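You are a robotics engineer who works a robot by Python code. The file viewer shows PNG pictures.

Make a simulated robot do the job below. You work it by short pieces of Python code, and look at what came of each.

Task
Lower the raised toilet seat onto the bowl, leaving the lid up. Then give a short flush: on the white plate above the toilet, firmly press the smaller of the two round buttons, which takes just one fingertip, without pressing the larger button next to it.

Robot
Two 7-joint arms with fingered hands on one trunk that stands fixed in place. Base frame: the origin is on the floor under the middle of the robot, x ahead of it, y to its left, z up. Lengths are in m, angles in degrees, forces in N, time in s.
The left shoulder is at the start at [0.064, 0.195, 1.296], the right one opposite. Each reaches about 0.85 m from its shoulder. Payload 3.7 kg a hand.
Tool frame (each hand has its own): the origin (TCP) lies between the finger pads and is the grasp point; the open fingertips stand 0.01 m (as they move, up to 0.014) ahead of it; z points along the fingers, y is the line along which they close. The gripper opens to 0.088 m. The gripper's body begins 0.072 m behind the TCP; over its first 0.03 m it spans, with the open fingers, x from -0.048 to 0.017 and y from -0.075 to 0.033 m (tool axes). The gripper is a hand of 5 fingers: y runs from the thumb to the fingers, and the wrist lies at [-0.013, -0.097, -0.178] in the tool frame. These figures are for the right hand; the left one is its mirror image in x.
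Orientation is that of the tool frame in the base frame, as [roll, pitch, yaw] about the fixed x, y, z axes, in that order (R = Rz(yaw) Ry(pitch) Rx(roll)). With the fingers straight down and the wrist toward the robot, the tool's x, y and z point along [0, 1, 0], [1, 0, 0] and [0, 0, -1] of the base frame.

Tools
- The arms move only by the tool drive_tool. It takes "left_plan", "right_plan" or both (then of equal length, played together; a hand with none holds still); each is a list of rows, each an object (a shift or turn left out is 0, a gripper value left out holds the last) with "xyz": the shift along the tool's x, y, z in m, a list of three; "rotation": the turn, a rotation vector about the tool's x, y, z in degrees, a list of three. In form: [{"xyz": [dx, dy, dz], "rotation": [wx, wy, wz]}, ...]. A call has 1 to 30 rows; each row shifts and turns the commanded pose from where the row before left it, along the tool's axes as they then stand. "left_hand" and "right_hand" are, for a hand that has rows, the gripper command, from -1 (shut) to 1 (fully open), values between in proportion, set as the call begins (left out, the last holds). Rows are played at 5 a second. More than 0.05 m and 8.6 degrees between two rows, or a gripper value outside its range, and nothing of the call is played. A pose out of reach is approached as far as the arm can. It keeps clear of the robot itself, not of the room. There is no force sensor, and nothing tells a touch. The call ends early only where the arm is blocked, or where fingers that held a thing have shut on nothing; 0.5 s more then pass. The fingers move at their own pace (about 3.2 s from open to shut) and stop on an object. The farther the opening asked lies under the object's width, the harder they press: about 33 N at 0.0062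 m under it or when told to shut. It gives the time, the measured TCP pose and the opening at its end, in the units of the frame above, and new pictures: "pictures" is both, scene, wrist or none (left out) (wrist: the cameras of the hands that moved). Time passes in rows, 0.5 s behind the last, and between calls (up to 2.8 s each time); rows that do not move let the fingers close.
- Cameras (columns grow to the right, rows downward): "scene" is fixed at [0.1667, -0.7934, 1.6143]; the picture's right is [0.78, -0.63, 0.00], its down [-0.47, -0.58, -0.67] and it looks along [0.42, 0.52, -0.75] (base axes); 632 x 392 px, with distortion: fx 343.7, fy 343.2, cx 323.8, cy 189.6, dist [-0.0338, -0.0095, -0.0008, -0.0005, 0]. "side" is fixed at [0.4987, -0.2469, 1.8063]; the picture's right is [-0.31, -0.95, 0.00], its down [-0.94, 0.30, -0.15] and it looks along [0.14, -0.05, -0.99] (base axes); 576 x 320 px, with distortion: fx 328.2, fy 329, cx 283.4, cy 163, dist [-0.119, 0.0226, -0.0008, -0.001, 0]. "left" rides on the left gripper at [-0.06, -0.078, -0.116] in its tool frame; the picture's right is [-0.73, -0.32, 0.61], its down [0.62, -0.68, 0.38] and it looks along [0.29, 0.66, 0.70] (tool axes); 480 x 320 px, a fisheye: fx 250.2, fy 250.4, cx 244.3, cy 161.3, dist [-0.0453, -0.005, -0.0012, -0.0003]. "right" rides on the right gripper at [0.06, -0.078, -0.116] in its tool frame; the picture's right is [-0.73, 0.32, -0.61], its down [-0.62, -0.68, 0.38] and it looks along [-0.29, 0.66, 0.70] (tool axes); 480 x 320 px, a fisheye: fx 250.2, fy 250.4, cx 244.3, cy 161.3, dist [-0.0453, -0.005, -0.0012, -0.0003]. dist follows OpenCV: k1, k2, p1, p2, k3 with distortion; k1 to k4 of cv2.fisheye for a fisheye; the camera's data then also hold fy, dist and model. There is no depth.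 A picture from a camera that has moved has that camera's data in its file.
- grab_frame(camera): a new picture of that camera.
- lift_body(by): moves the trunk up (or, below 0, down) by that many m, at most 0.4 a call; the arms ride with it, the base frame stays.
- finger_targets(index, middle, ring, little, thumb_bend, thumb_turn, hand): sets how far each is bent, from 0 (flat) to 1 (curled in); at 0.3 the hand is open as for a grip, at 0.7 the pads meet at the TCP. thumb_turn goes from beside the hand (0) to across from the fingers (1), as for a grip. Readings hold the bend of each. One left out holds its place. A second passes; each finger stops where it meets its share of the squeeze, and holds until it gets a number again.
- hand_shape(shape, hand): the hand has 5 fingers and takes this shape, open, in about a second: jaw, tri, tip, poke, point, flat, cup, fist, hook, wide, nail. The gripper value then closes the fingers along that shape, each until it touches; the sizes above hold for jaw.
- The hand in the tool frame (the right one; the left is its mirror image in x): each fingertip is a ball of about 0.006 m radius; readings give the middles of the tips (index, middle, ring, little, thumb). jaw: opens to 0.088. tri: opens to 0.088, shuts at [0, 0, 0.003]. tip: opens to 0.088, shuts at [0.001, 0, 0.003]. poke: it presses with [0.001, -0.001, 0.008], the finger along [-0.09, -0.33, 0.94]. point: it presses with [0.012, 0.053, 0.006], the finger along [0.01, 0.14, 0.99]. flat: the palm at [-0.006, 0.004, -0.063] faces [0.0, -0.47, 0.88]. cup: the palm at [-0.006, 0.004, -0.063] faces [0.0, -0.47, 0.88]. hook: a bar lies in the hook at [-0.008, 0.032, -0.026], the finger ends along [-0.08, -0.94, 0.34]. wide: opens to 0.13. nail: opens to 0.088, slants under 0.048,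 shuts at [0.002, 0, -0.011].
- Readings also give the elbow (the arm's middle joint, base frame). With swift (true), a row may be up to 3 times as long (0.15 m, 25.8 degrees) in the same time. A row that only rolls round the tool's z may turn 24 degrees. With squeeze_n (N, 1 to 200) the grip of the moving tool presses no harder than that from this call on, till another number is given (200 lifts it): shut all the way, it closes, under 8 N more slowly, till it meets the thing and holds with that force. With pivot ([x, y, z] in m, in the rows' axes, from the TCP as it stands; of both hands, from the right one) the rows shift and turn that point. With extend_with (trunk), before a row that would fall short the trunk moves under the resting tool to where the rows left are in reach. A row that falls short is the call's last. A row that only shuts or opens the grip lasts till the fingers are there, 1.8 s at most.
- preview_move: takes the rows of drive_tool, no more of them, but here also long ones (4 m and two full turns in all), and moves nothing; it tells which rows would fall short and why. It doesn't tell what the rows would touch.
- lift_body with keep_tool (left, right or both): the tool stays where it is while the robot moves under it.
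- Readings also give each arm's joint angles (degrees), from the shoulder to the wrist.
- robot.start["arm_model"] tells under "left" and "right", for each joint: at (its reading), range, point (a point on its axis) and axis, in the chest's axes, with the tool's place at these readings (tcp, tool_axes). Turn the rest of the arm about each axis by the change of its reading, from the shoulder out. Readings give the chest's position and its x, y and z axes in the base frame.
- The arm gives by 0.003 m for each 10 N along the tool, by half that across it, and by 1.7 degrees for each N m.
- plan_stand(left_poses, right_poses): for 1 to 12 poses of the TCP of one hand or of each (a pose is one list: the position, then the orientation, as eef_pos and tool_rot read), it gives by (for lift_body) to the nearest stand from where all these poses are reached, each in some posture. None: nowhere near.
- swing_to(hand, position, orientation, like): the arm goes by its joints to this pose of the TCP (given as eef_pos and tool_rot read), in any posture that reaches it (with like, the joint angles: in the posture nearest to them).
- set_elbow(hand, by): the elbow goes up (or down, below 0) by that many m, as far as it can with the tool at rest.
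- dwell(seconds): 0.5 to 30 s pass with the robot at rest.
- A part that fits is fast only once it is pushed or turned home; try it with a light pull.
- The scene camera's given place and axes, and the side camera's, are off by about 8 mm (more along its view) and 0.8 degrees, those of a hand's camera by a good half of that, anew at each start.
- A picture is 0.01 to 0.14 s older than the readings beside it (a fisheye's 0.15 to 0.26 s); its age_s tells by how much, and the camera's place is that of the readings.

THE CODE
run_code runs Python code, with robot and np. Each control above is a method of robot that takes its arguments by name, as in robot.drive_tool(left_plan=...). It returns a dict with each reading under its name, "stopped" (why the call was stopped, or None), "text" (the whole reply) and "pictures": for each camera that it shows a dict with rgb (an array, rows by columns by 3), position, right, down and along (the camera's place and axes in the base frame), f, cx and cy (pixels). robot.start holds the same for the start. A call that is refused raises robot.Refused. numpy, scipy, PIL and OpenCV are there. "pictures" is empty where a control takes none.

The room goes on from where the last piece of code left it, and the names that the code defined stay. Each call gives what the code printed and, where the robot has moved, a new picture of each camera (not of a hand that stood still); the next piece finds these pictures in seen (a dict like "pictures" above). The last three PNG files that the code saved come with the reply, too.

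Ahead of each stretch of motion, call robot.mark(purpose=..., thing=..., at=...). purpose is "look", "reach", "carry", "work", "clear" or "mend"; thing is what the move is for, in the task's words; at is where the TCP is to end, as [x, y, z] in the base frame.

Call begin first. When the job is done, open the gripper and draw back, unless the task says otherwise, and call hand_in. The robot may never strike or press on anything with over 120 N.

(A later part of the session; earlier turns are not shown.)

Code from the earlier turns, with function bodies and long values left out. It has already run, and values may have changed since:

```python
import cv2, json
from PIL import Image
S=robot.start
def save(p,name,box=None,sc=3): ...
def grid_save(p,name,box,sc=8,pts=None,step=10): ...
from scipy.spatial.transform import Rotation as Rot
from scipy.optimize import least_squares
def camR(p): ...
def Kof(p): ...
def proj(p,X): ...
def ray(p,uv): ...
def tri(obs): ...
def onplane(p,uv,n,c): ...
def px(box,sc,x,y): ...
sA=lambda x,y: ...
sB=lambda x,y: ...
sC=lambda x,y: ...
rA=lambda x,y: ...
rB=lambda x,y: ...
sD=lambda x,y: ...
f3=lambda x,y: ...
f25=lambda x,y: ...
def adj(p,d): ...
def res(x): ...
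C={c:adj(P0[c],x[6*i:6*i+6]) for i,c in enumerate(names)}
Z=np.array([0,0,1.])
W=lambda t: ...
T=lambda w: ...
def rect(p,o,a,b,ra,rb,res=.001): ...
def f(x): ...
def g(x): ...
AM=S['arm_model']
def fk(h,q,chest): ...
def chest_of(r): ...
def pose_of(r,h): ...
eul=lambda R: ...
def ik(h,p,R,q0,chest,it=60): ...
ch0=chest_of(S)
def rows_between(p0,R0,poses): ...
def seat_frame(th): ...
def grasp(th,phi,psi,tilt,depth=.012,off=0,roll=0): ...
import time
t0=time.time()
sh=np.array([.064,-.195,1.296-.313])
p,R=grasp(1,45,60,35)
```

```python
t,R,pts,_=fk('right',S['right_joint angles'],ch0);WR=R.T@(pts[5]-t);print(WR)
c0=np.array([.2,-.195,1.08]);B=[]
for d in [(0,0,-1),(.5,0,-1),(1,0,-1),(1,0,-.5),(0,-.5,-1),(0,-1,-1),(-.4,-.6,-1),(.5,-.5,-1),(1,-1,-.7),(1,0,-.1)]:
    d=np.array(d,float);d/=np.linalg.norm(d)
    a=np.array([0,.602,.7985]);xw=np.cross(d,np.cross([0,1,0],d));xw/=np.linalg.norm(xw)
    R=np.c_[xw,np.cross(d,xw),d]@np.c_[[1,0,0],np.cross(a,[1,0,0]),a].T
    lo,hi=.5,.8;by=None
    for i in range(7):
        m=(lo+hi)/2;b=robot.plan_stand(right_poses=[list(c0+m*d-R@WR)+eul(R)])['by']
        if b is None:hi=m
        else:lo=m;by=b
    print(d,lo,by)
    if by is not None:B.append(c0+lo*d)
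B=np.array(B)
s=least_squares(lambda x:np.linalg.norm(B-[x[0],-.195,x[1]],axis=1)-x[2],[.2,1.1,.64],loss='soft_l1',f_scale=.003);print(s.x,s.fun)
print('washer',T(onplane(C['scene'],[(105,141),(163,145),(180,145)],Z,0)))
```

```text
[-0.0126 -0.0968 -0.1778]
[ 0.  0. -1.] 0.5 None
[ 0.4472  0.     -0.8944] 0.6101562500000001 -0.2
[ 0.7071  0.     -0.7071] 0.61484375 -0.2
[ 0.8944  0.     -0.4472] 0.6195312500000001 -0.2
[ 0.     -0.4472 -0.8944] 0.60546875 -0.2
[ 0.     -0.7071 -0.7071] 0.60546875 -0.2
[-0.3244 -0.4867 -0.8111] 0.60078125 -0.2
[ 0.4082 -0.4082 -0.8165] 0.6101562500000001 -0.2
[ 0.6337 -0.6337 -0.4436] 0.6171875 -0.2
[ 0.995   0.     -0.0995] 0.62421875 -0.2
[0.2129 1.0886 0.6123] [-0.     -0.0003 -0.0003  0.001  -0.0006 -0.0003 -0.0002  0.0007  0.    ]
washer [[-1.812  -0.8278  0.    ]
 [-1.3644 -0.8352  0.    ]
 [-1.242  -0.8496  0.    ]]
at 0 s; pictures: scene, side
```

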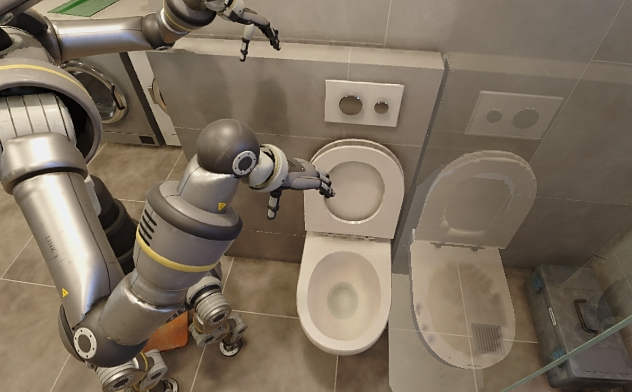

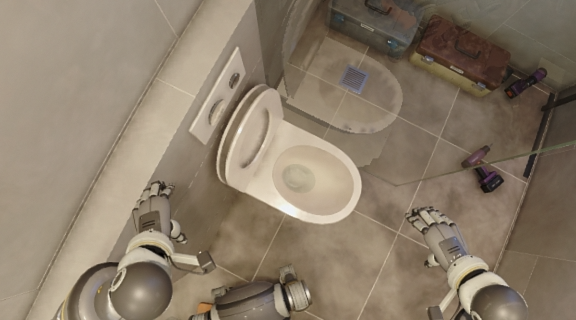

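```python
def boxd(t,lo,hi):
    d=np.maximum(np.array(lo)-t,t-np.array(hi));return np.linalg.norm(np.maximum(d,0),axis=1)+np.minimum(d.max(1),0)
def room_d(P):
    t=T(P)
    return np.min([boxd(t,(-.655,-1,0),(.22,-.01,1.15)),boxd(t,(-.655,-1,0),(2,-.1,3)),boxd(t,(.22,-1,0),(.24,.77,2)),boxd(t,(-.115,-.02,.95),(.115,.01,1.096))],axis=0)
def segd(P,a,b):
    a=np.array(a);b=np.array(b);s=np.clip((P-a)@(b-a)/((b-a)@(b-a)),0,1);return np.linalg.norm(P-a-s[:,None]*(b-a),axis=1)
def balls(h,q,ch):
    t,R,pts,_=fk(h,q,ch);sx=1 if h=='right' else -1
    P=[pts[1]+(pts[3]-pts[1])*s for s in (0,.25,.5,.75,1)]+[pts[3]+(pts[5]-pts[3])*s for s in (.2,.4,.55,.7,1)]
    r=[.08,.06,.05,.05,.055,.055,.07,.075,.07,.04]
    H=[((-.013,-.06,-.13),.04),((-.013,-.02,-.08),.04),((-.013,.03,-.04),.035),((-.013,.05,-.005),.028),((0,-.05,0),.012),((.06,-.078,-.116),.025)]
    for a,b in H:P.append(t+R@(np.array(a)*[sx,1,1]));r.append(b)
    return np.array(P),np.array(r),t
def body_d(P,ch):
    cp=ch[0]
    return np.min([segd(P,cp+ch[1]@[0,0,-.05],cp+ch[1]@[0,0,-.25])-.14,segd(P,cp+ch[1]@[0,0,-.25],(0.03,0,.6))-.13,segd(P,(.15,-.2,.49),(.15,.2,.49))-.09],axis=0)
qL0=np.array(S['left_joint angles'])
def pathcl(h,qa,qb,ch,n=15):
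    out=[];ta=fk(h,qa,ch)[0];tb=fk(h,qb,ch)[0]
    for s in np.linspace(0,1,n):
        P,r,t=balls(h,qa+(qb-qa)*s,ch)
        out.append([(room_d(P)-r).min(),(body_d(P,ch)-r)[3:].min(),segd(t[None],ta,tb)[0],min(ta[2],tb[2])-t[2]])
    return np.array(out)
from scipy.optimize import minimize
def cost(q):
    c=pathcl('left',qL0,q,ch0,13)[1:];P,r,t=balls('left',q,ch0)
    pen=lambda a:np.sum(np.maximum(a,0)**2)
    return 1e3*(pen(.05-c[:,0])*3+pen(.03-c[:,1])+pen(c[:,2]-.16)+pen(c[:,3]-.02)+3*pen((P[:,0]+r)[5:]-.27)+3*pen(.36-P[9:,1])+3*pen(.72-t[2]))+1e-5*np.sum((q-qL0)**2)
rg=np.array(AM['left']['range']);best=[]
t0=time.time()
for q0 in [[-30,20,0,90,30,-60,60],[-50,15,0,130,30,-90,60],[-10,10,20,60,36,-80,60]]:
    s=minimize(cost,q0,bounds=list(zip(rg[:,0]+10,rg[:,1]-10)),method='L-BFGS-B',options=dict(maxiter=60,eps=.05))
    print(s.fun,s.x.round(0),fk('left',s.x,ch0)[0]);print(pathcl('left',qL0,s.x,ch0).T.round(3));best.append(s.x)
print(time.time()-t0)
```

```text
30.555968362216973 [-56.  -4.  34. 134.   9. -86.  89.] [0.0314 0.3648 0.8253]
[[ 0.026 -0.003  0.009  0.027  0.027  0.028  0.027  0.024  0.026  0.031  0.033  0.041  0.086  0.154  0.224]
 [ 0.144  0.135  0.122  0.105  0.085  0.064  0.042  0.023  0.01   0.004  0.007  0.018  0.029  0.048  0.07 ]
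 [ 0.     0.032  0.059  0.083  0.105  0.127  0.148  0.166  0.179  0.183  0.177  0.156  0.119  0.067  0.   ]
 [-0.391 -0.355 -0.321 -0.286 -0.25  -0.211 -0.168 -0.124 -0.081 -0.04  -0.005  0.019  0.03   0.024  0.   ]]
30.55804099599926 [-56.  -4.  34. 134.   9. -85.  86.] [0.0323 0.3649 0.8256]
[[ 0.026 -0.003  0.009  0.027  0.027  0.028  0.026  0.024  0.025  0.032  0.034  0.043  0.086  0.154  0.223]
 [ 0.144  0.135  0.122  0.105  0.085  0.064  0.042  0.023  0.01   0.004  0.007  0.017  0.029  0.049  0.07 ]
 [ 0.     0.032  0.059  0.082  0.105  0.126  0.147  0.165  0.178  0.183  0.176  0.156  0.119  0.067  0.   ]
 [-0.391 -0.355 -0.321 -0.286 -0.25  -0.211 -0.169 -0.125 -0.081 -0.04  -0.005  0.019  0.03   0.024  0.   ]]
30.56040507880643 [-56.  -4.  34. 134.   9. -85.  86.] [0.0319 0.3647 0.8256]
[[ 0.026 -0.003  0.009  0.027  0.027  0.028  0.026  0.024  0.025  0.032  0.035  0.043  0.087  0.154  0.222]
 [ 0.144  0.135  0.122  0.105  0.085  0.064  0.042  0.023  0.01   0.004  0.007  0.017  0.029  0.049  0.07 ]
 [ 0.     0.032  0.059  0.082  0.105  0.126  0.147  0.165  0.178  0.183  0.176  0.156  0.119  0.067  0.   ]
 [-0.391 -0.355 -0.321 -0.286 -0.25  -0.211 -0.169 -0.125 -0.081 -0.04  -0.005  0.019  0.03   0.024  0.   ]]
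9.2575523853302
at 0 s; pictures: none, as the robot has not moved
```

```python
pen=lambda a:np.sum(np.maximum(a,0)**2)
def cost2(x):
    qa,qb=x[:7],x[7:]
    c=np.vstack([pathcl('left',qL0,qa,ch0,8)[1:],pathcl('left',qa,qb,ch0,9)[1:]]);P,r,t=balls('left',qb,ch0)
    return 1e3*(pen(.05-c[:,0])*3+pen(.04-c[:,1])*2+pen(c[:,2]-.13)+pen(c[:,3]-.02)+3*pen((P[:,0]+r)[5:]-.25)+3*pen(.38-P[9:,1])+3*pen(.70-t[2]))+3e-5*(np.sum((qa-qL0)**2)+np.sum((qb-qa)**2))+1e-2*pen(-30-qb[0])
lo=np.r_[rg[:,0]+6,rg[:,0]+10];hi=np.r_[rg[:,1]-8,rg[:,1]-10]
s=minimize(cost2,[40,-12,-20,110,30,-90,60,-25,20,10,90,30,-50,60],bounds=list(zip(lo,hi)),method='L-BFGS-B',options=dict(maxiter=100,eps=.05))
qa,qb=s.x[:7],s.x[7:]
print(s.fun,qa.round(),qb.round())
for a,b in [(qL0,qa),(qa,qb)]:
    print(pathcl('left',a,b,ch0).T.round(3));t,R,pts,_=fk('left',b,ch0);print(t,eul(R),pts[3],pts[5])
```

```text
1.4951873815019896 [  91.  -17. -121.  107.   55.  -95.   60.] [-27.  40.  -9.  80.  32. -97.  63.]
[[ 0.026  0.033  0.039  0.046  0.053  0.06   0.068  0.075  0.082  0.09   0.097  0.105  0.112  0.12   0.127]
 [ 0.144  0.139  0.135  0.131  0.127  0.12   0.109  0.099  0.09   0.081  0.073  0.065  0.057  0.05   0.043]
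 [ 0.     0.022  0.041  0.057  0.07   0.079  0.084  0.085  0.083  0.077  0.068  0.055  0.04   0.021  0.   ]
 [-0.261 -0.247 -0.231 -0.215 -0.196 -0.177 -0.157 -0.137 -0.115 -0.094 -0.074 -0.053 -0.034 -0.016  0.   ]]
[ 0.3404 -0.0964  0.9561] [np.float64(-144.57847773400007), np.float64(-40.18666430343216), np.float64(17.19088269371793)] [0.3736 0.0735 1.2705] [ 0.2327 -0.1549  1.1179]
[[ 0.127  0.09   0.062  0.05   0.048  0.051  0.057  0.073  0.078  0.066  0.054  0.046  0.048  0.111  0.187]
 [ 0.043  0.049  0.059  0.067  0.074  0.079  0.082  0.082  0.084  0.078  0.066  0.051  0.069  0.145  0.165]
 [ 0.     0.036  0.059  0.069  0.071  0.074  0.085  0.102  0.12   0.133  0.136  0.125  0.099  0.057  0.   ]
 [-0.255 -0.246 -0.24  -0.232 -0.217 -0.195 -0.165 -0.128 -0.088 -0.048 -0.013  0.012  0.024  0.02   0.   ]]
[0.0088 0.4192 0.7008] [np.float64(-120.30688542115516), np.float64(-46.853223105796275), np.float64(139.44404758167974)] [-0.0403  0.4042  1.0572] [0.1664 0.4219 0.8286]
at 0 s; pictures: none, as the robot has not moved
```

```python
lo=np.array([10,-10,-75,60,-20,-108,0, -35,15,-30,40,-20,-80,0]);hi=np.array([70,20,0,135,80,0,100, 10,50,30,110,80,0,100])
for x0 in [[50,-8,-45,110,36,-100,60,-27,35,-5,85,32,-60,60],[20,-8,-30,110,36,-100,60,-27,35,-5,85,32,-60,60]]:
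    s=minimize(cost2,x0,bounds=list(zip(lo,hi)),method='L-BFGS-B',options=dict(maxiter=100,eps=.05))
    qa,qb=s.x[:7],s.x[7:]
    print(s.fun,qa.round(),qb.round())
    for a,b in [(qL0,qa),(qa,qb)]:
        print(pathcl('left',a,b,ch0).T.round(3));t,R,pts,_=fk('left',b,ch0);print(t,np.round(eul(R)),pts[3],pts[5])
```

```text
9.728210521350313 [  42.  -10.  -75.   96.   32. -108.   58.] [-27.  50. -14.  88.  44. -80.  68.]
[[ 0.026  0.017  0.012  0.011  0.014  0.022  0.032  0.042  0.053  0.065  0.076  0.088  0.101  0.114  0.127]
 [ 0.144  0.139  0.134  0.128  0.122  0.115  0.108  0.101  0.093  0.084  0.076  0.067  0.057  0.048  0.038]
 [ 0.     0.011  0.021  0.029  0.035  0.04   0.042  0.043  0.042  0.039  0.034  0.028  0.02   0.011  0.   ]
 [-0.275 -0.248 -0.222 -0.197 -0.173 -0.15  -0.127 -0.107 -0.087 -0.069 -0.052 -0.037 -0.023 -0.011  0.   ]]
[ 0.2921 -0.1943  0.9418] [-150.    0.   62.] [0.2747 0.109  1.0522] [ 0.3024 -0.1844  1.1442]
[[ 0.127  0.121  0.117  0.116  0.123  0.111  0.097  0.084  0.07   0.065  0.049  0.059  0.092  0.115  0.149]
 [ 0.038  0.04   0.042  0.043  0.047  0.054  0.059  0.048  0.045  0.054  0.046  0.063  0.104  0.156  0.194]
 [ 0.     0.023  0.045  0.065  0.083  0.097  0.107  0.113  0.113  0.108  0.097  0.08   0.058  0.031  0.   ]
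 [-0.242 -0.212 -0.181 -0.149 -0.118 -0.087 -0.059 -0.033 -0.012  0.005  0.015  0.02   0.019  0.012  0.   ]]
[0.0832 0.418  0.6995] [-130.  -30.  144.] [-0.0211  0.4455  1.0917] [0.1929 0.4291 0.8699]
13.834400411467305 [  24.   -5.  -44.  111.   36. -100.   60.] [-35.  50.  -7.  96.  30. -66.  58.]
[[ 0.026  0.012  0.004  0.004  0.012  0.023  0.034  0.046  0.059  0.073  0.088  0.103  0.118  0.134  0.145]
 [ 0.144  0.139  0.134  0.128  0.121  0.113  0.104  0.095  0.085  0.075  0.064  0.053  0.041  0.03   0.018]
 [ 0.     0.01   0.018  0.024  0.029  0.032  0.033  0.033  0.032  0.029  0.025  0.02   0.014  0.007  0.   ]
 [-0.201 -0.177 -0.155 -0.134 -0.114 -0.096 -0.08  -0.065 -0.051 -0.039 -0.029 -0.02  -0.012 -0.005  0.   ]]
[ 0.3353 -0.1772  1.0161] [-144.   35.   88.] [0.2049 0.1443 0.9979] [ 0.3669 -0.0519  1.1726]
[[ 0.145  0.131  0.118  0.107  0.094  0.083  0.073  0.065  0.054  0.045  0.056  0.079  0.093  0.118  0.149]
 [ 0.018  0.022  0.029  0.038  0.047  0.057  0.068  0.081  0.095  0.1    0.091  0.105  0.136  0.178  0.197]
 [ 0.     0.032  0.059  0.083  0.102  0.116  0.124  0.126  0.123  0.114  0.1    0.081  0.057  0.03   0.   ]
 [-0.313 -0.272 -0.23  -0.189 -0.149 -0.112 -0.079 -0.05  -0.026 -0.008  0.005  0.011  0.013  0.009  0.   ]]
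[0.126  0.4407 0.7029] [-143.  -18.  131.] [-0.0462  0.4464  1.1053] [0.1807 0.4217 0.8973]
at 0 s; pictures: none, as the robot has not moved
```

```python
lo=np.array([10,-16,-80,60,-20,-108,30, -42,15,-30,40,-20,-80,0]);hi=np.array([80,20,0,135,80,0,100, 10,50,30,110,80,0,100])
for x0 in [[70,-15,-55,105,36,-100,60,-27,35,-5,85,32,-60,60]]:
    s=minimize(cost2,x0,bounds=list(zip(lo,hi)),method='L-BFGS-B',options=dict(maxiter=100,eps=.05))
    qa,qb=s.x[:7],s.x[7:]
    print(s.fun,qa.round(),qb.round())
    for a,b in [(qL0,qa),(qa,qb)]:
        print(pathcl('left',a,b,ch0).T.round(3));t,R,pts,_=fk('left',b,ch0);print(t,np.round(eul(R)),pts[3],pts[5])
def overlay(p,P,r,name,sc=2.5):
    im=cv2.resize(p['rgb'],None,fx=sc,fy=sc,interpolation=cv2.INTER_CUBIC).copy()
    for c,rr in zip(P,r):
        d=c-p['position'];d/=np.linalg.norm(d);a=np.cross(d,[0.1,0.2,1]);a/=np.linalg.norm(a);b=np.cross(d,a)
        if d@p['along']<.5:continue
        an=np.linspace(0,2*np.pi,30)[:,None];uv=(proj(p,c+rr*(np.cos(an)*a+np.sin(an)*b))+.5)*sc
        cv2.polylines(im,[uv.astype(np.int32)],True,(0,255,0),1)
    Image.fromarray(im).save(name)
Pl,rl,_=balls('left',qL0,ch0);Pr,rr,_=balls('right',S['right_joint angles'],ch0)
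tips=np.vstack([pose_of(S,h)[0]+np.array(S[h+'_fingertips'])@pose_of(S,h)[1].T for h in ['left','right']])
PP=np.vstack([Pl,Pr,tips]);RR=np.r_[rl,rr,[.006]*10]
overlay(C['scene'],PP,RR,'a.png');overlay(C['side'],PP,RR,'b.png')
```

```text
4.326860630761154 [  70.  -16.  -80.   77.   54. -108.   42.] [-33.  50. -15.  96.  28. -80. 100.]
[[ 0.026  0.027  0.028  0.03   0.033  0.037  0.042  0.047  0.053  0.06   0.067  0.074  0.082  0.09   0.098]
 [ 0.144  0.139  0.134  0.13   0.125  0.12   0.115  0.11   0.105  0.1    0.095  0.089  0.084  0.078  0.073]
 [ 0.     0.006  0.01   0.014  0.016  0.018  0.019  0.019  0.018  0.016  0.014  0.011  0.008  0.004  0.   ]
 [-0.192 -0.175 -0.159 -0.143 -0.128 -0.113 -0.098 -0.084 -0.071 -0.058 -0.045 -0.033 -0.021 -0.01  -0.   ]]
[ 0.3912 -0.1884  1.0245] [-144.  -13.   46.] [0.3535 0.0752 1.1816] [ 0.3858 -0.229   1.2233]
[[ 0.098  0.082  0.074  0.069  0.069  0.072  0.062  0.055  0.05   0.045  0.048  0.054  0.078  0.113  0.156]
 [ 0.073  0.077  0.079  0.079  0.078  0.078  0.08   0.086  0.095  0.088  0.06   0.066  0.108  0.149  0.192]
 [ 0.     0.026  0.052  0.077  0.101  0.122  0.138  0.148  0.151  0.146  0.132  0.109  0.079  0.042  0.   ]
 [-0.327 -0.293 -0.257 -0.219 -0.179 -0.138 -0.099 -0.062 -0.029 -0.003  0.015  0.024  0.025  0.016  0.   ]]
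[0.0782 0.4238 0.6972] [-157.  -30.  170.] [-0.0419  0.4451  1.1012] [0.1638 0.3892 0.8779]
at 0 s; pictures: a.png, b.png
```

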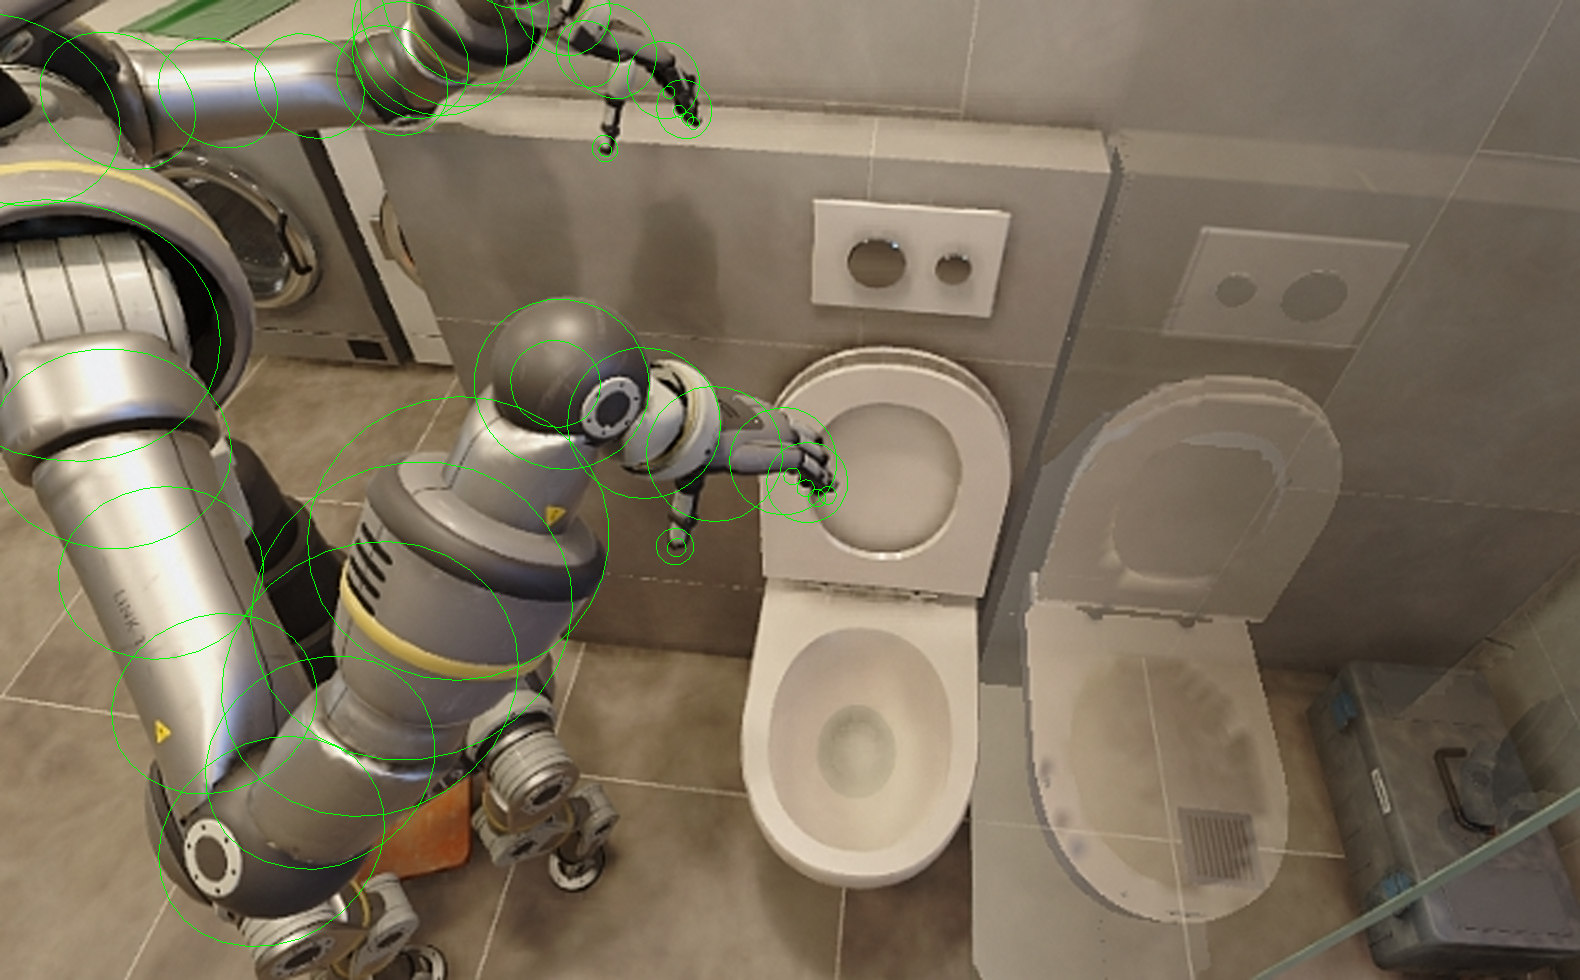

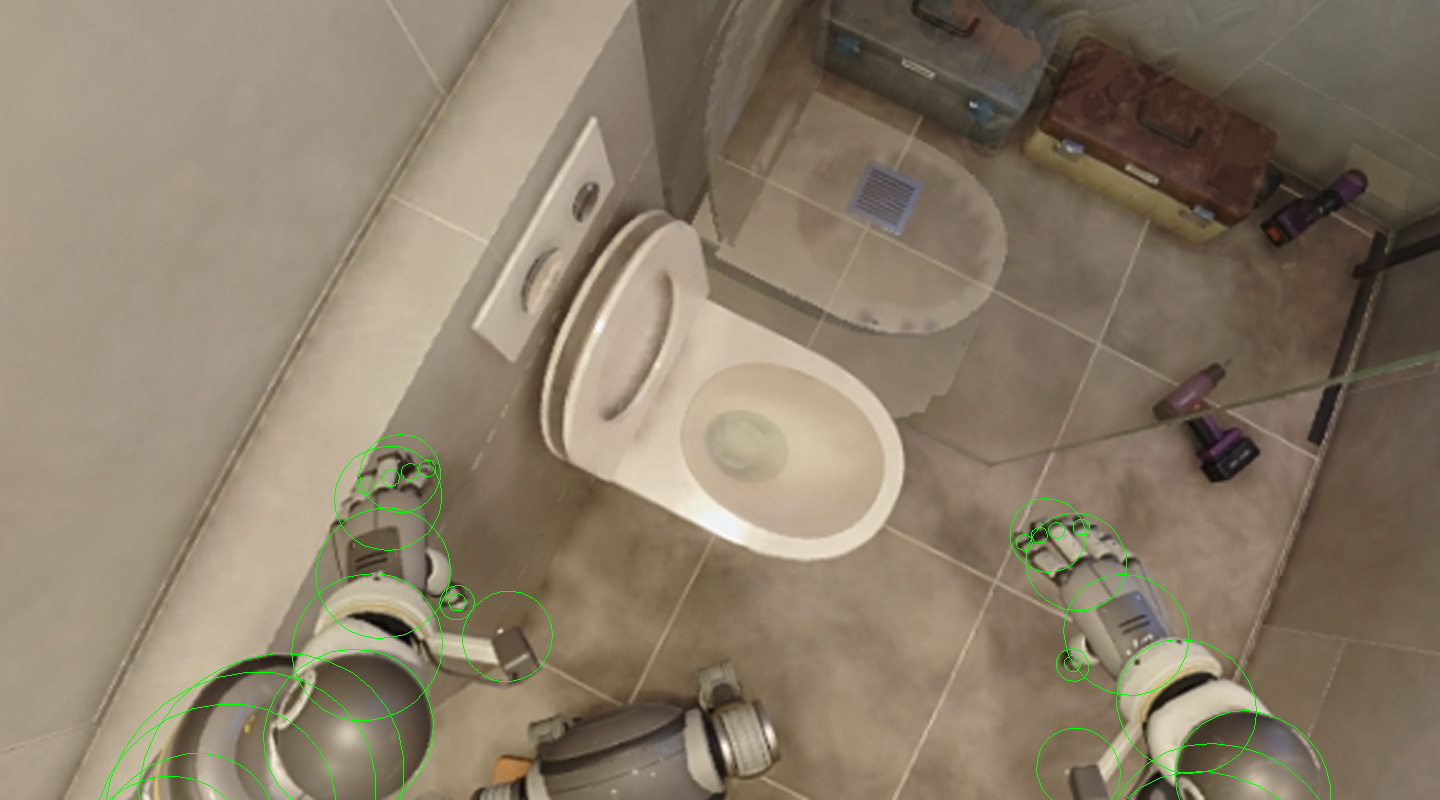

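```python
qa=np.array([71,-15,-78,80,48,-105,55.]);qb=np.array([-33,49,-15,96,30,-78,80.])
for a,b in [(qL0,qa),(qa,qb)]: print(pathcl('left',a,b,ch0).T.round(3))
def show(r):
    print(r['text'])
t,R,_,_=fk('left',qa,ch0)
robot.mark(purpose='clear',thing='wall ledge (left arm out of the way before the trunk sinks)',at=[float(a) for a in t])
r=robot.swing_to(hand='left',position=[float(a) for a in t],orientation=[float(a) for a in eul(R)],like=[float(a) for a in qa]);show(r)
```

```text
[[ 0.026  0.027  0.028  0.03   0.033  0.036  0.041  0.046  0.051  0.057  0.064  0.07   0.078  0.085  0.093]
 [ 0.144  0.139  0.135  0.131  0.126  0.121  0.117  0.112  0.107  0.102  0.097  0.093  0.088  0.082  0.077]
 [ 0.     0.005  0.008  0.011  0.013  0.015  0.016  0.016  0.015  0.014  0.012  0.01   0.007  0.004  0.   ]
 [-0.175 -0.161 -0.147 -0.133 -0.12  -0.106 -0.093 -0.08  -0.068 -0.056 -0.044 -0.032 -0.021 -0.01   0.   ]]
[[ 0.093  0.076  0.068  0.064  0.064  0.067  0.057  0.05   0.045  0.041  0.044  0.049  0.085  0.117  0.157]
 [ 0.077  0.082  0.083  0.082  0.081  0.081  0.082  0.087  0.095  0.097  0.068  0.062  0.095  0.149  0.193]
 [ 0.     0.027  0.054  0.08   0.105  0.125  0.141  0.151  0.153  0.146  0.132  0.108  0.078  0.041  0.   ]
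 [-0.345 -0.311 -0.273 -0.233 -0.192 -0.15  -0.109 -0.07  -0.037 -0.01   0.01   0.02   0.022  0.015  0.   ]]
clock: 1.6
left_eef_pos: [0.414, -0.2086, 1.0401]
left_tool_rot: [-156.4, -11.1, 60.7]
left_opening: 0.0876
left_shape: jaw
left_bend: [0.3, 0.3, 0.3, 0.3, 0.3, 0.97]
left_fingertips: [[-0.0045, 0.0488, 0.0019], [0.0088, 0.0506, 0.0031], [0.0228, 0.05, 0.0002], [0.0363, 0.0477, -0.0157], [0.0003, -0.0497, 0.0011]]
left_joint angles: [81.0, -13.8, -88.1, 79.9, 61.1, -96.3, 61.3]
left_elbow: [0.3737, 0.0886, 1.2333]
right_eef_pos: [0.3604, -0.4778, 1.1721]
right_tool_rot: [180.0, 0.1, 89.9]
right_opening: 0.0878
right_shape: jaw
right_bend: [0.3, 0.3, 0.3, 0.3, 0.3, 0.97]
right_fingertips: [[0.0046, 0.0489, 0.0022], [-0.0094, 0.0501, 0.0033], [-0.0229, 0.0494, 0.0005], [-0.0358, 0.0477, -0.0155], [0.0, -0.0502, -0.0001]]
right_joint angles: [-14.0, 57.8, 54.7, 122.8, 72.6, -97.2, 5.4]
right_elbow: [0.0338, -0.4892, 1.1385]
trunk travel left (down, up): [-0.313, 0.103]
chest position: [0.0433, 0.0006, 1.2972]
chest axes: [[0.999, -0.0001, -0.0456], [0.0, 1.0, -0.0001], [0.0456, 0.0001, 0.999]]
at 2 s; pictures: scene, left, side
```

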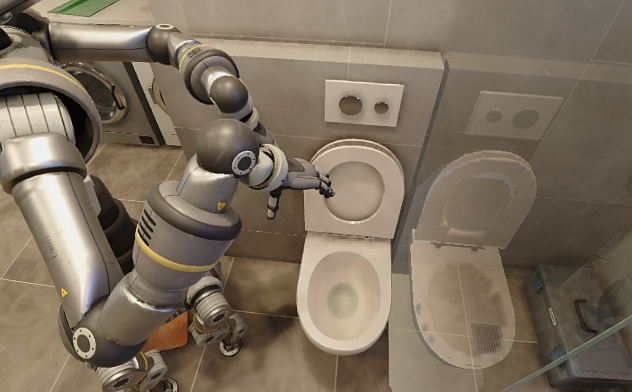

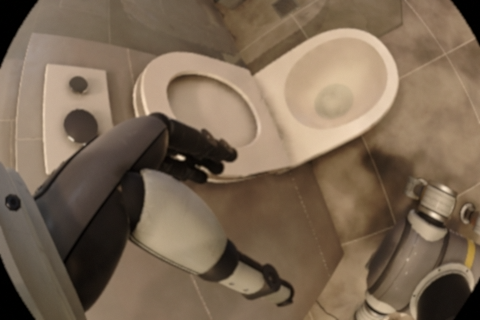

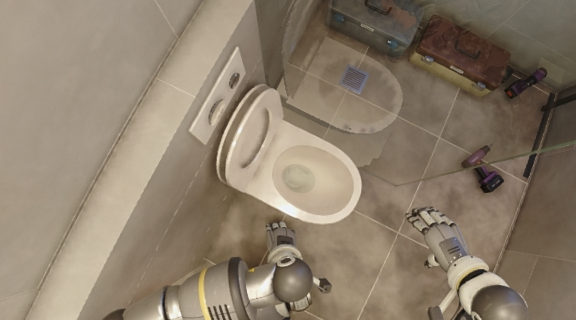

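```python
P1=dict(seen);last=r
qa=np.array(r['left_joint angles'])
def swivel(h,q,ch,d):
    q=np.array(q,float);t0_,R0_,_,_=fk(h,q,ch)
    for i in range(2):
        t,R,pts,axs=fk(h,q,ch);J=np.vstack([np.cross(axs,t-pts).T,.3*axs.T]);n=np.linalg.svd(J)[2][-1]
        w=axs[:3].T@n[:3];n=n/(w@(pts[5]-pts[1])/np.linalg.norm(pts[5]-pts[1]))
        q=q+n*d/2
    return q
for d in [-20,-10,0,10,20]:
    q=swivel('left',qb,ch0,d);c=pathcl('left',qa,q,ch0,25);print(d,q.round(),c[:,:2].min(0),c[:,2:].max(0))
def cost3(qb):
    tot=0
    for d in (-12,12):
        c=pathcl('left',qa,swivel('left',qb,ch0,d),ch0,11)[1:]
        tot+=pen(.055-c[:,0])*3+pen(.045-c[:,1])*2+pen(c[:,2]-.16)*3+pen(c[:,3]-.025)*3
    P,r,t=balls('left',qb,ch0)
    return 1e3*(tot+3*pen((P[:,0]+r)[5:]-.25)+3*pen(.36-P[9:,1])+3*pen(.70-t[2]))+1e-5*np.sum((qb-qa)**2)
s=minimize(cost3,qb,bounds=list(zip([-42,15,-40,40,-40,-90,0],[10,55,30,120,80,0,100])),method='L-BFGS-B',options=dict(maxiter=60,eps=.05))
qb2=s.x;print(qb2.round(),fk('left',qb2,ch0)[0])
for d in [-20,-10,0,10,20]:
    q=swivel('left',qb2,ch0,d);c=pathcl('left',qa,q,ch0,25);print(d,q.round(),c[:,:2].min(0),c[:,2:].max(0))
save(P1['left'],'a.png')
```

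```text
-20 [-37.  35.   2.  96.  20. -85.  66.] [0.037  0.0629] [0.1592 0.0239]
-10 [-35.  42.  -6.  96.  25. -82.  73.] [0.0389 0.0603] [0.1547 0.0219]
0 [-33.  49. -15.  96.  30. -78.  80.] [0.0359 0.0596] [0.1532 0.0215]
10 [-30.  56. -25.  96.  35. -74.  87.] [0.0301 0.0598] [0.1541 0.0231]
20 [-25.  62. -35.  96.  40. -70.  93.] [0.0201 0.0602] [0.1588 0.0268]
[-41.  33.   3. 101.  14. -86.  85.] [0.0487 0.4054 0.7036]
-20 [-39.  18.  15. 101.   3. -89.  69.] [0.0492 0.0327] [0.1692 0.0267]
-10 [-40.  25.   9. 101.   9. -88.  77.] [0.0538 0.0478] [0.1638 0.0264]
0 [-41.  33.   3. 101.  14. -86.  85.] [0.059  0.0593] [0.1605 0.0264]
10 [-41.  40.  -4. 101.  20. -84.  92.] [0.0544 0.0558] [0.1595 0.0276]
20 [-40.  48. -11. 101.  25. -82. 100.] [0.0478 0.0531] [0.1608 0.0302]
at 2 s; pictures: a.png
```

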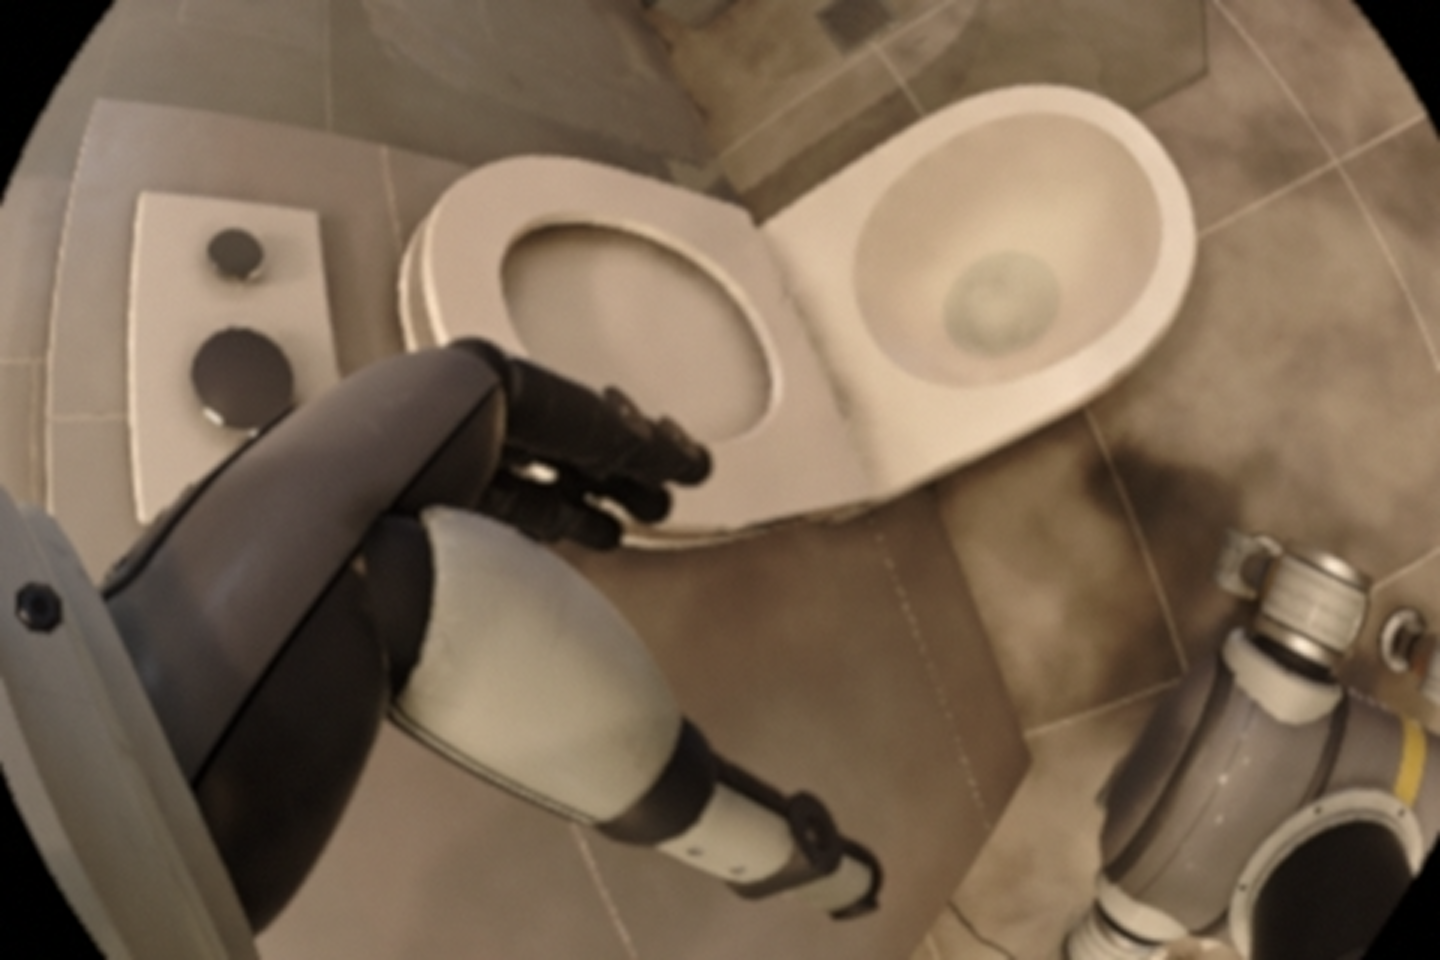

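```python
L=lambda a:[float(b) for b in a]
def show(r,hs=('right',)):
    global last
    last=r
    print('t',r['clock'],'stopped',r['stopped'])
    known=('clock','left_','right_','trunk','chest')
    for l in r['text'].split('\n'):
        if not l.startswith(known) or l.startswith(('trunk','chest')) or l.startswith(tuple(h+'_' for h in hs)): print(l)
    for h in hs:
        p,R=pose_of(r,h);print(h,'T tcp',T(p),'tips',T(p+np.array(r[h+'_fingertips'])@R.T).round(4).tolist())
        P,rr,_=balls(h,r[h+'_joint angles'],chest_of(r));print('clear',(room_d(P)-rr).round(3))
t,R,_,_=fk('left',qb2,ch0)
robot.mark(purpose='clear',thing='wall ledge (left arm out of the way before the trunk sinks)',at=L(t))
r=robot.swing_to(hand='left',position=L(t),orientation=L(eul(R)),like=L(qb2));show(r,('left',))
```

```text
t 6.2 stopped None
left_eef_pos: [0.0493, 0.4062, 0.7026]
left_tool_rot: [-155.1, -30.7, 168.3]
left_opening: 0.0876
left_shape: jaw
left_bend: [0.3, 0.3, 0.3, 0.3, 0.3, 0.97]
left_fingertips: [[-0.0045, 0.0488, 0.0019], [0.0088, 0.0506, 0.0031], [0.0228, 0.05, 0.0002], [0.0363, 0.0477, -0.0157], [0.0003, -0.0497, 0.0011]]
left_joint angles: [-41.0, 34.6, 1.2, 100.6, 16.0, -85.5, 86.3]
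left_elbow: [-0.1027, 0.3841, 1.0783]
trunk travel left (down, up): [-0.313, 0.103]
chest position: [0.0434, 0.0005, 1.2969]
chest axes: [[0.9989, 0.0, -0.0459], [0.0, 1.0, 0.0], [0.0459, 0.0, 0.9989]]
left T tcp [-0.9506  0.1211  0.7026] tips [[-0.9808, 0.0888, 0.6812], [-0.9917, 0.0947, 0.6864], [-1.0009, 0.0999, 0.696], [-1.0066, 0.0981, 0.7161], [-0.9173, 0.1537, 0.7199]]
clear [0.256 0.285 0.323 0.366 0.41  0.362 0.3   0.26  0.23  0.191 0.223 0.257 0.298 0.325 0.296 0.175]
at 6 s; pictures: scene, left, side
```

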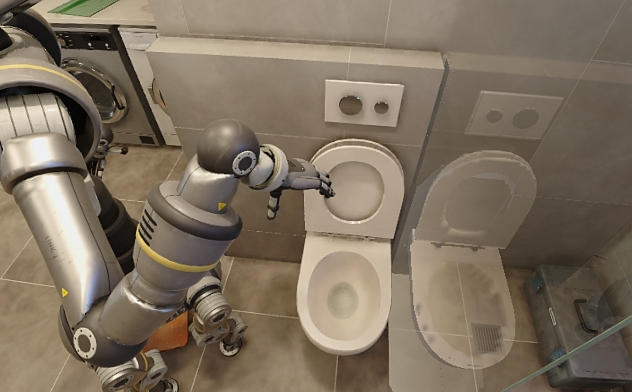

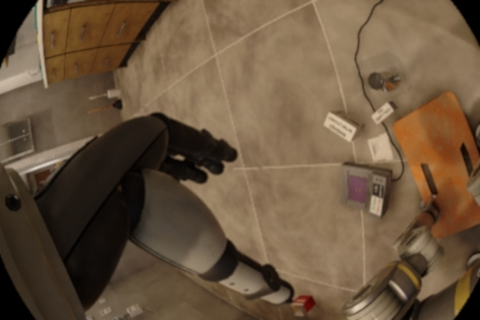

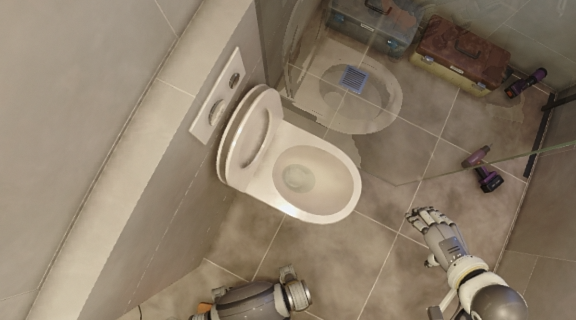

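```python
for phi,psi in [(20,20),(30,30),(35,45),(45,45),(45,60)]:
    out=[]
    for t1 in [25,35,45,50,55,60]:
        p,R=grasp(1,phi,psi,t1)
        w=p+R@WR
        out.append((t1,round(float(np.linalg.norm(w-[.213,-.195,1.089])),3),round(float(np.linalg.norm(w-[.25,-.195,1.03])),3),robot.plan_stand(right_poses=[L(p)+L(eul(R))])['by']))
    print(phi,psi,out)
```

```text
20 20 [(25, 0.779, 0.729, None), (35, 0.749, 0.7, None), (45, 0.718, 0.669, None), (50, 0.703, 0.654, None), (55, 0.689, 0.64, None), (60, 0.674, 0.625, None)]
30 30 [(25, 0.75, 0.699, None), (35, 0.718, 0.668, None), (45, 0.687, 0.637, None), (50, 0.672, 0.622, None), (55, 0.657, 0.607, None), (60, 0.643, 0.592, None)]
35 45 [(25, 0.723, 0.671, None), (35, 0.69, 0.638, None), (45, 0.658, 0.606, None), (50, 0.643, 0.591, None), (55, 0.628, 0.576, None), (60, 0.615, 0.562, None)]
45 45 [(25, 0.712, 0.659, None), (35, 0.679, 0.626, None), (45, 0.646, 0.593, None), (50, 0.631, 0.578, None), (55, 0.616, 0.563, None), (60, 0.602, 0.548, -0.2)]
45 60 [(25, 0.697, 0.642, None), (35, 0.663, 0.608, None), (45, 0.63, 0.575, None), (50, 0.615, 0.56, None), (55, 0.6, 0.545, -0.2), (60, 0.586, 0.531, -0.2)]
at 6 s; pictures: scene, side
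```

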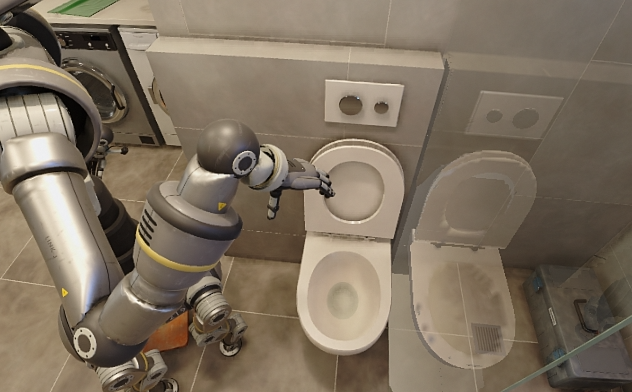

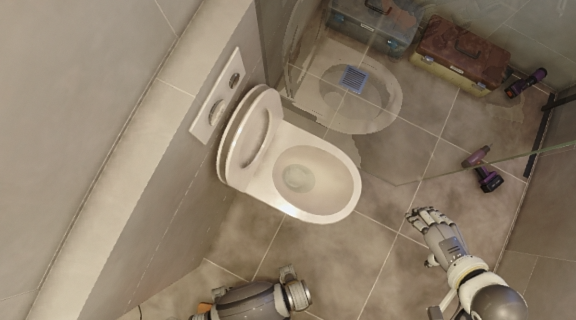

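```python
p,R=pose_of(last,'right')
robot.mark(purpose='reach',thing='toilet seat',at=L(p-[0,0,.2]))
r=robot.lift_body(by=-0.2);show(r,('left','right'))
```

```text
t 9.2 stopped None
left_eef_pos: [0.0499, 0.4048, 0.5032]
left_tool_rot: [-155.3, -30.8, 168.6]
left_opening: 0.0876
left_shape: jaw
left_bend: [0.3, 0.3, 0.3, 0.3, 0.3, 0.97]
left_fingertips: [[-0.0045, 0.0488, 0.0019], [0.0088, 0.0506, 0.0031], [0.0228, 0.05, 0.0002], [0.0363, 0.0477, -0.0157], [0.0003, -0.0497, 0.0011]]
left_joint angles: [-27.2, 12.4, 20.7, 102.9, 3.9, -70.7, 67.6]
left_elbow: [-0.0552, 0.2749, 0.9056]
right_eef_pos: [0.3596, -0.4774, 0.9734]
right_tool_rot: [179.8, -0.1, 90.0]
right_opening: 0.0878
right_shape: jaw
right_bend: [0.3, 0.3, 0.3, 0.3, 0.3, 0.97]
right_fingertips: [[0.0046, 0.0489, 0.0022], [-0.0094, 0.0501, 0.0033], [-0.0229, 0.0494, 0.0005], [-0.0358, 0.0477, -0.0155], [0.0, -0.0502, -0.0001]]
right_joint angles: [-2.2, 42.7, 89.9, 134.0, 89.0, -106.4, -3.3]
right_elbow: [0.0826, -0.4414, 0.9044]
trunk travel left (down, up): [-0.113, 0.303]
chest position: [0.197, 0.0001, 1.0973]
chest axes: [[0.8294, 0.0, -0.5586], [0.0, 1.0, 0.0], [0.5586, 0.0, 0.8294]]
left T tcp [-0.9492  0.1216  0.5032] tips [[-0.9795, 0.0895, 0.4819], [-0.9905, 0.0954, 0.4871], [-0.9996, 0.1007, 0.4968], [-1.0052, 0.0989, 0.5169], [-0.9158, 0.1542, 0.5203]]
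clear [0.087 0.158 0.227 0.291 0.352 0.313 0.261 0.229 0.208 0.19  0.223 0.257 0.298 0.326 0.297 0.175]
right T tcp [-0.1064  0.5264  0.9734] tips [[-0.0751, 0.4886, 0.9714], [-0.0643, 0.4976, 0.9703], [-0.0553, 0.5077, 0.973], [-0.0474, 0.5181, 0.989], [-0.1419, 0.5619, 0.9733]]
clear [0.36  0.447 0.524 0.518 0.493 0.46  0.413 0.384 0.365 0.347 0.32  0.292 0.261 0.254 0.35  0.399]
at 9 s; pictures: scene, right, left, side
```

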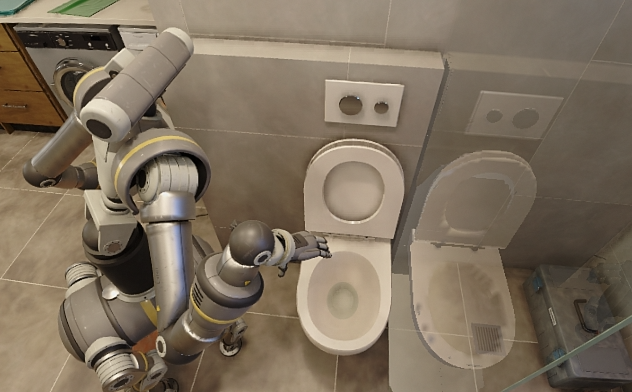

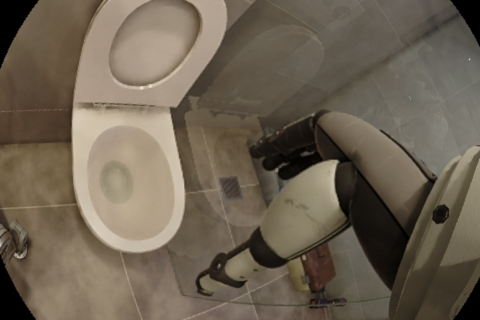

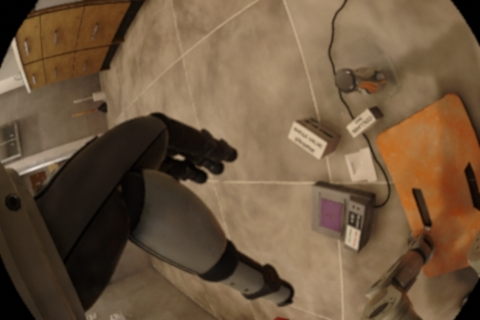

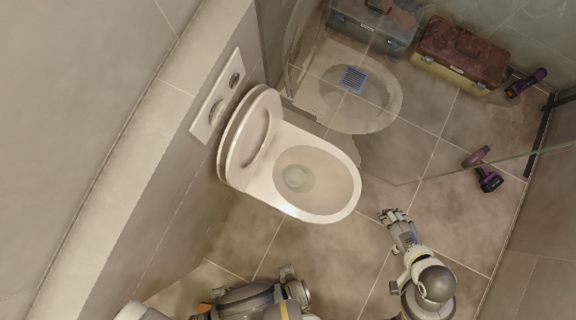

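```python
P2=dict(seen);ch=chest_of(last)
hd,e=tri([(C['scene'],(177,45)),(C['side'],(131,320))]);print(hd,T(hd),e,room_d(hd[None]), ch[1].T@(hd-ch[0]))
grid_save(P2['scene'],'a.png',(0,0,350,392),3,step=20)
grid_save(P2['side'],'b.png',(60,200,480,320),4,step=20)
from scipy.spatial.transform import Slerp
def interp(a,b,ds=.04,da=7.5,n=None):
    ang=np.degrees(Rot.from_matrix(a[1].T@b[1]).magnitude())
    n=n or int(max(1,np.ceil(np.linalg.norm(b[0]-a[0])/ds),np.ceil(ang/da)))
    sl=Slerp([0,1],Rot.from_matrix([a[1],b[1]]))
    return [(a[0]+(b[0]-a[0])*s,sl(s).as_matrix()) for s in np.linspace(0,1,n+1)[1:]]
def sim(poses,q,ch,h='right',every=1):
    for i,(p,R) in enumerate(poses):
        q,e=ik(h,p,R,q,ch);P,r,_=balls(h,q,ch)
        if i%every==0 or i==len(poses)-1: print(i,T(p).round(3),q.round(),round(e,4),'room',(room_d(P)-r)[:11].min().round(3),(room_d(P)-r)[11:].min().round(3),'body',(body_d(P,ch)-r)[3:].min().round(3),'elb',T(P[4]).round(2))
    return q
cur=pose_of(last,'right');qR=np.array(last['right_joint angles'])
g0=grasp(93.7,45,55,-5)
path=interp(cur,g0)+[grasp(th,45,55,-5+60*(1-th/93.7)) for th in np.linspace(90,1,19)]
sim(path,qR,ch,every=2)
```

```text
[0.3956 0.0609 1.2381] [-0.4617  0.1203  1.2381] [array([0.9, 0.2]), array([-0.3,  1.2])] [0.1573] [0.086  0.0608 0.2277]
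0 [-0.107  0.49   0.962] [  -1.   42.   84.  140.   85. -102.   -3.] 0.0 room 0.327 0.257 body 0.19 elb [-0.33  0.69  0.9 ]
2 [-0.109  0.417  0.94 ] [  6.  46.  66. 142.  75. -96.  -5.] 0.0317 room 0.308 0.239 body 0.201 elb [-0.29  0.67  0.89]
4 [-0.111  0.345  0.917] [ 25.  44.  39. 142.  58. -97.  -9.] 0.0548 room 0.294 0.226 body 0.205 elb [-0.24  0.61  0.86]
6 [-0.113  0.272  0.895] [  40.   29.   15.  142.   31. -102.  -22.] 0.0541 room 0.255 0.178 body 0.175 elb [-0.25  0.5   0.8 ]
8 [-0.115  0.199  0.872] [ 40.  18.  -2. 142.   9. -94. -32.] 0.0264 room 0.195 0.116 body 0.143 elb [-0.29  0.46  0.77]
10 [-0.117  0.126  0.85 ] [ 41.  17. -15. 138.  -3. -84. -35.] 0.0 room 0.156 0.059 body 0.136 elb [-0.3   0.45  0.77]
12 [-0.119  0.054  0.827] [ 46.  15. -26. 126. -10. -74. -38.] 0.0 room 0.089 -0.015 body 0.135 elb [-0.29  0.41  0.77]
14 [-0.119  0.113  0.824] [ 35.  19. -20. 134. -12. -69. -33.] 0.0 room 0.149 0.046 body 0.13 elb [-0.32  0.47  0.77]
16 [-0.119  0.179  0.81 ] [ 20.  22. -12. 140. -15. -59. -25.] 0.0 room 0.214 0.115 body 0.12 elb [-0.36  0.55  0.78]
18 [-0.119  0.242  0.785] [  4.  22.  -1. 142. -17. -44. -16.] 0.0 room 0.276 0.181 body 0.103 elb [-0.41  0.61  0.8 ]
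20 [-0.119  0.299  0.75 ] [ -8.  17.   8. 138. -18. -28.  -7.] 0.0 room 0.332 0.243 body 0.081 elb [-0.47  0.63  0.83]
22 [-0.119  0.35   0.705] [-13.  11.  15. 130. -17. -13.  -1.] 0.0 room 0.36 0.289 body 0.06 elb [-0.51  0.64  0.84]
24 [-0.119  0.392  0.652] [-14.   8.  19. 119. -13.   0.   4.] 0.0 room 0.36 0.285 body 0.05 elb [-0.53  0.63  0.85]
26 [-0.119  0.424  0.593] [-12.   8.  21. 105.  -9.  12.   8.] 0.0 room 0.36 0.281 body 0.05 elb [-0.52  0.62  0.84]
28 [-0.119  0.446  0.528] [-7. 11. 20. 88. -5. 22. 12.] 0.0001 room 0.36 0.277 body 0.06 elb [-0.49  0.62  0.82]
30 [-0.119  0.456  0.462] [ 2. 14. 16. 66. -3. 35. 18.] 0.0001 room 0.36 0.274 body 0.051 elb [-0.45  0.6   0.8 ]
31 [-0.119  0.457  0.428] [ 9. 16. 13. 51. -2. 43. 21.] 0.0 room 0.36 0.272 body 0.042 elb [-0.42  0.57  0.79]
at 9 s; pictures: a.png, b.png
```

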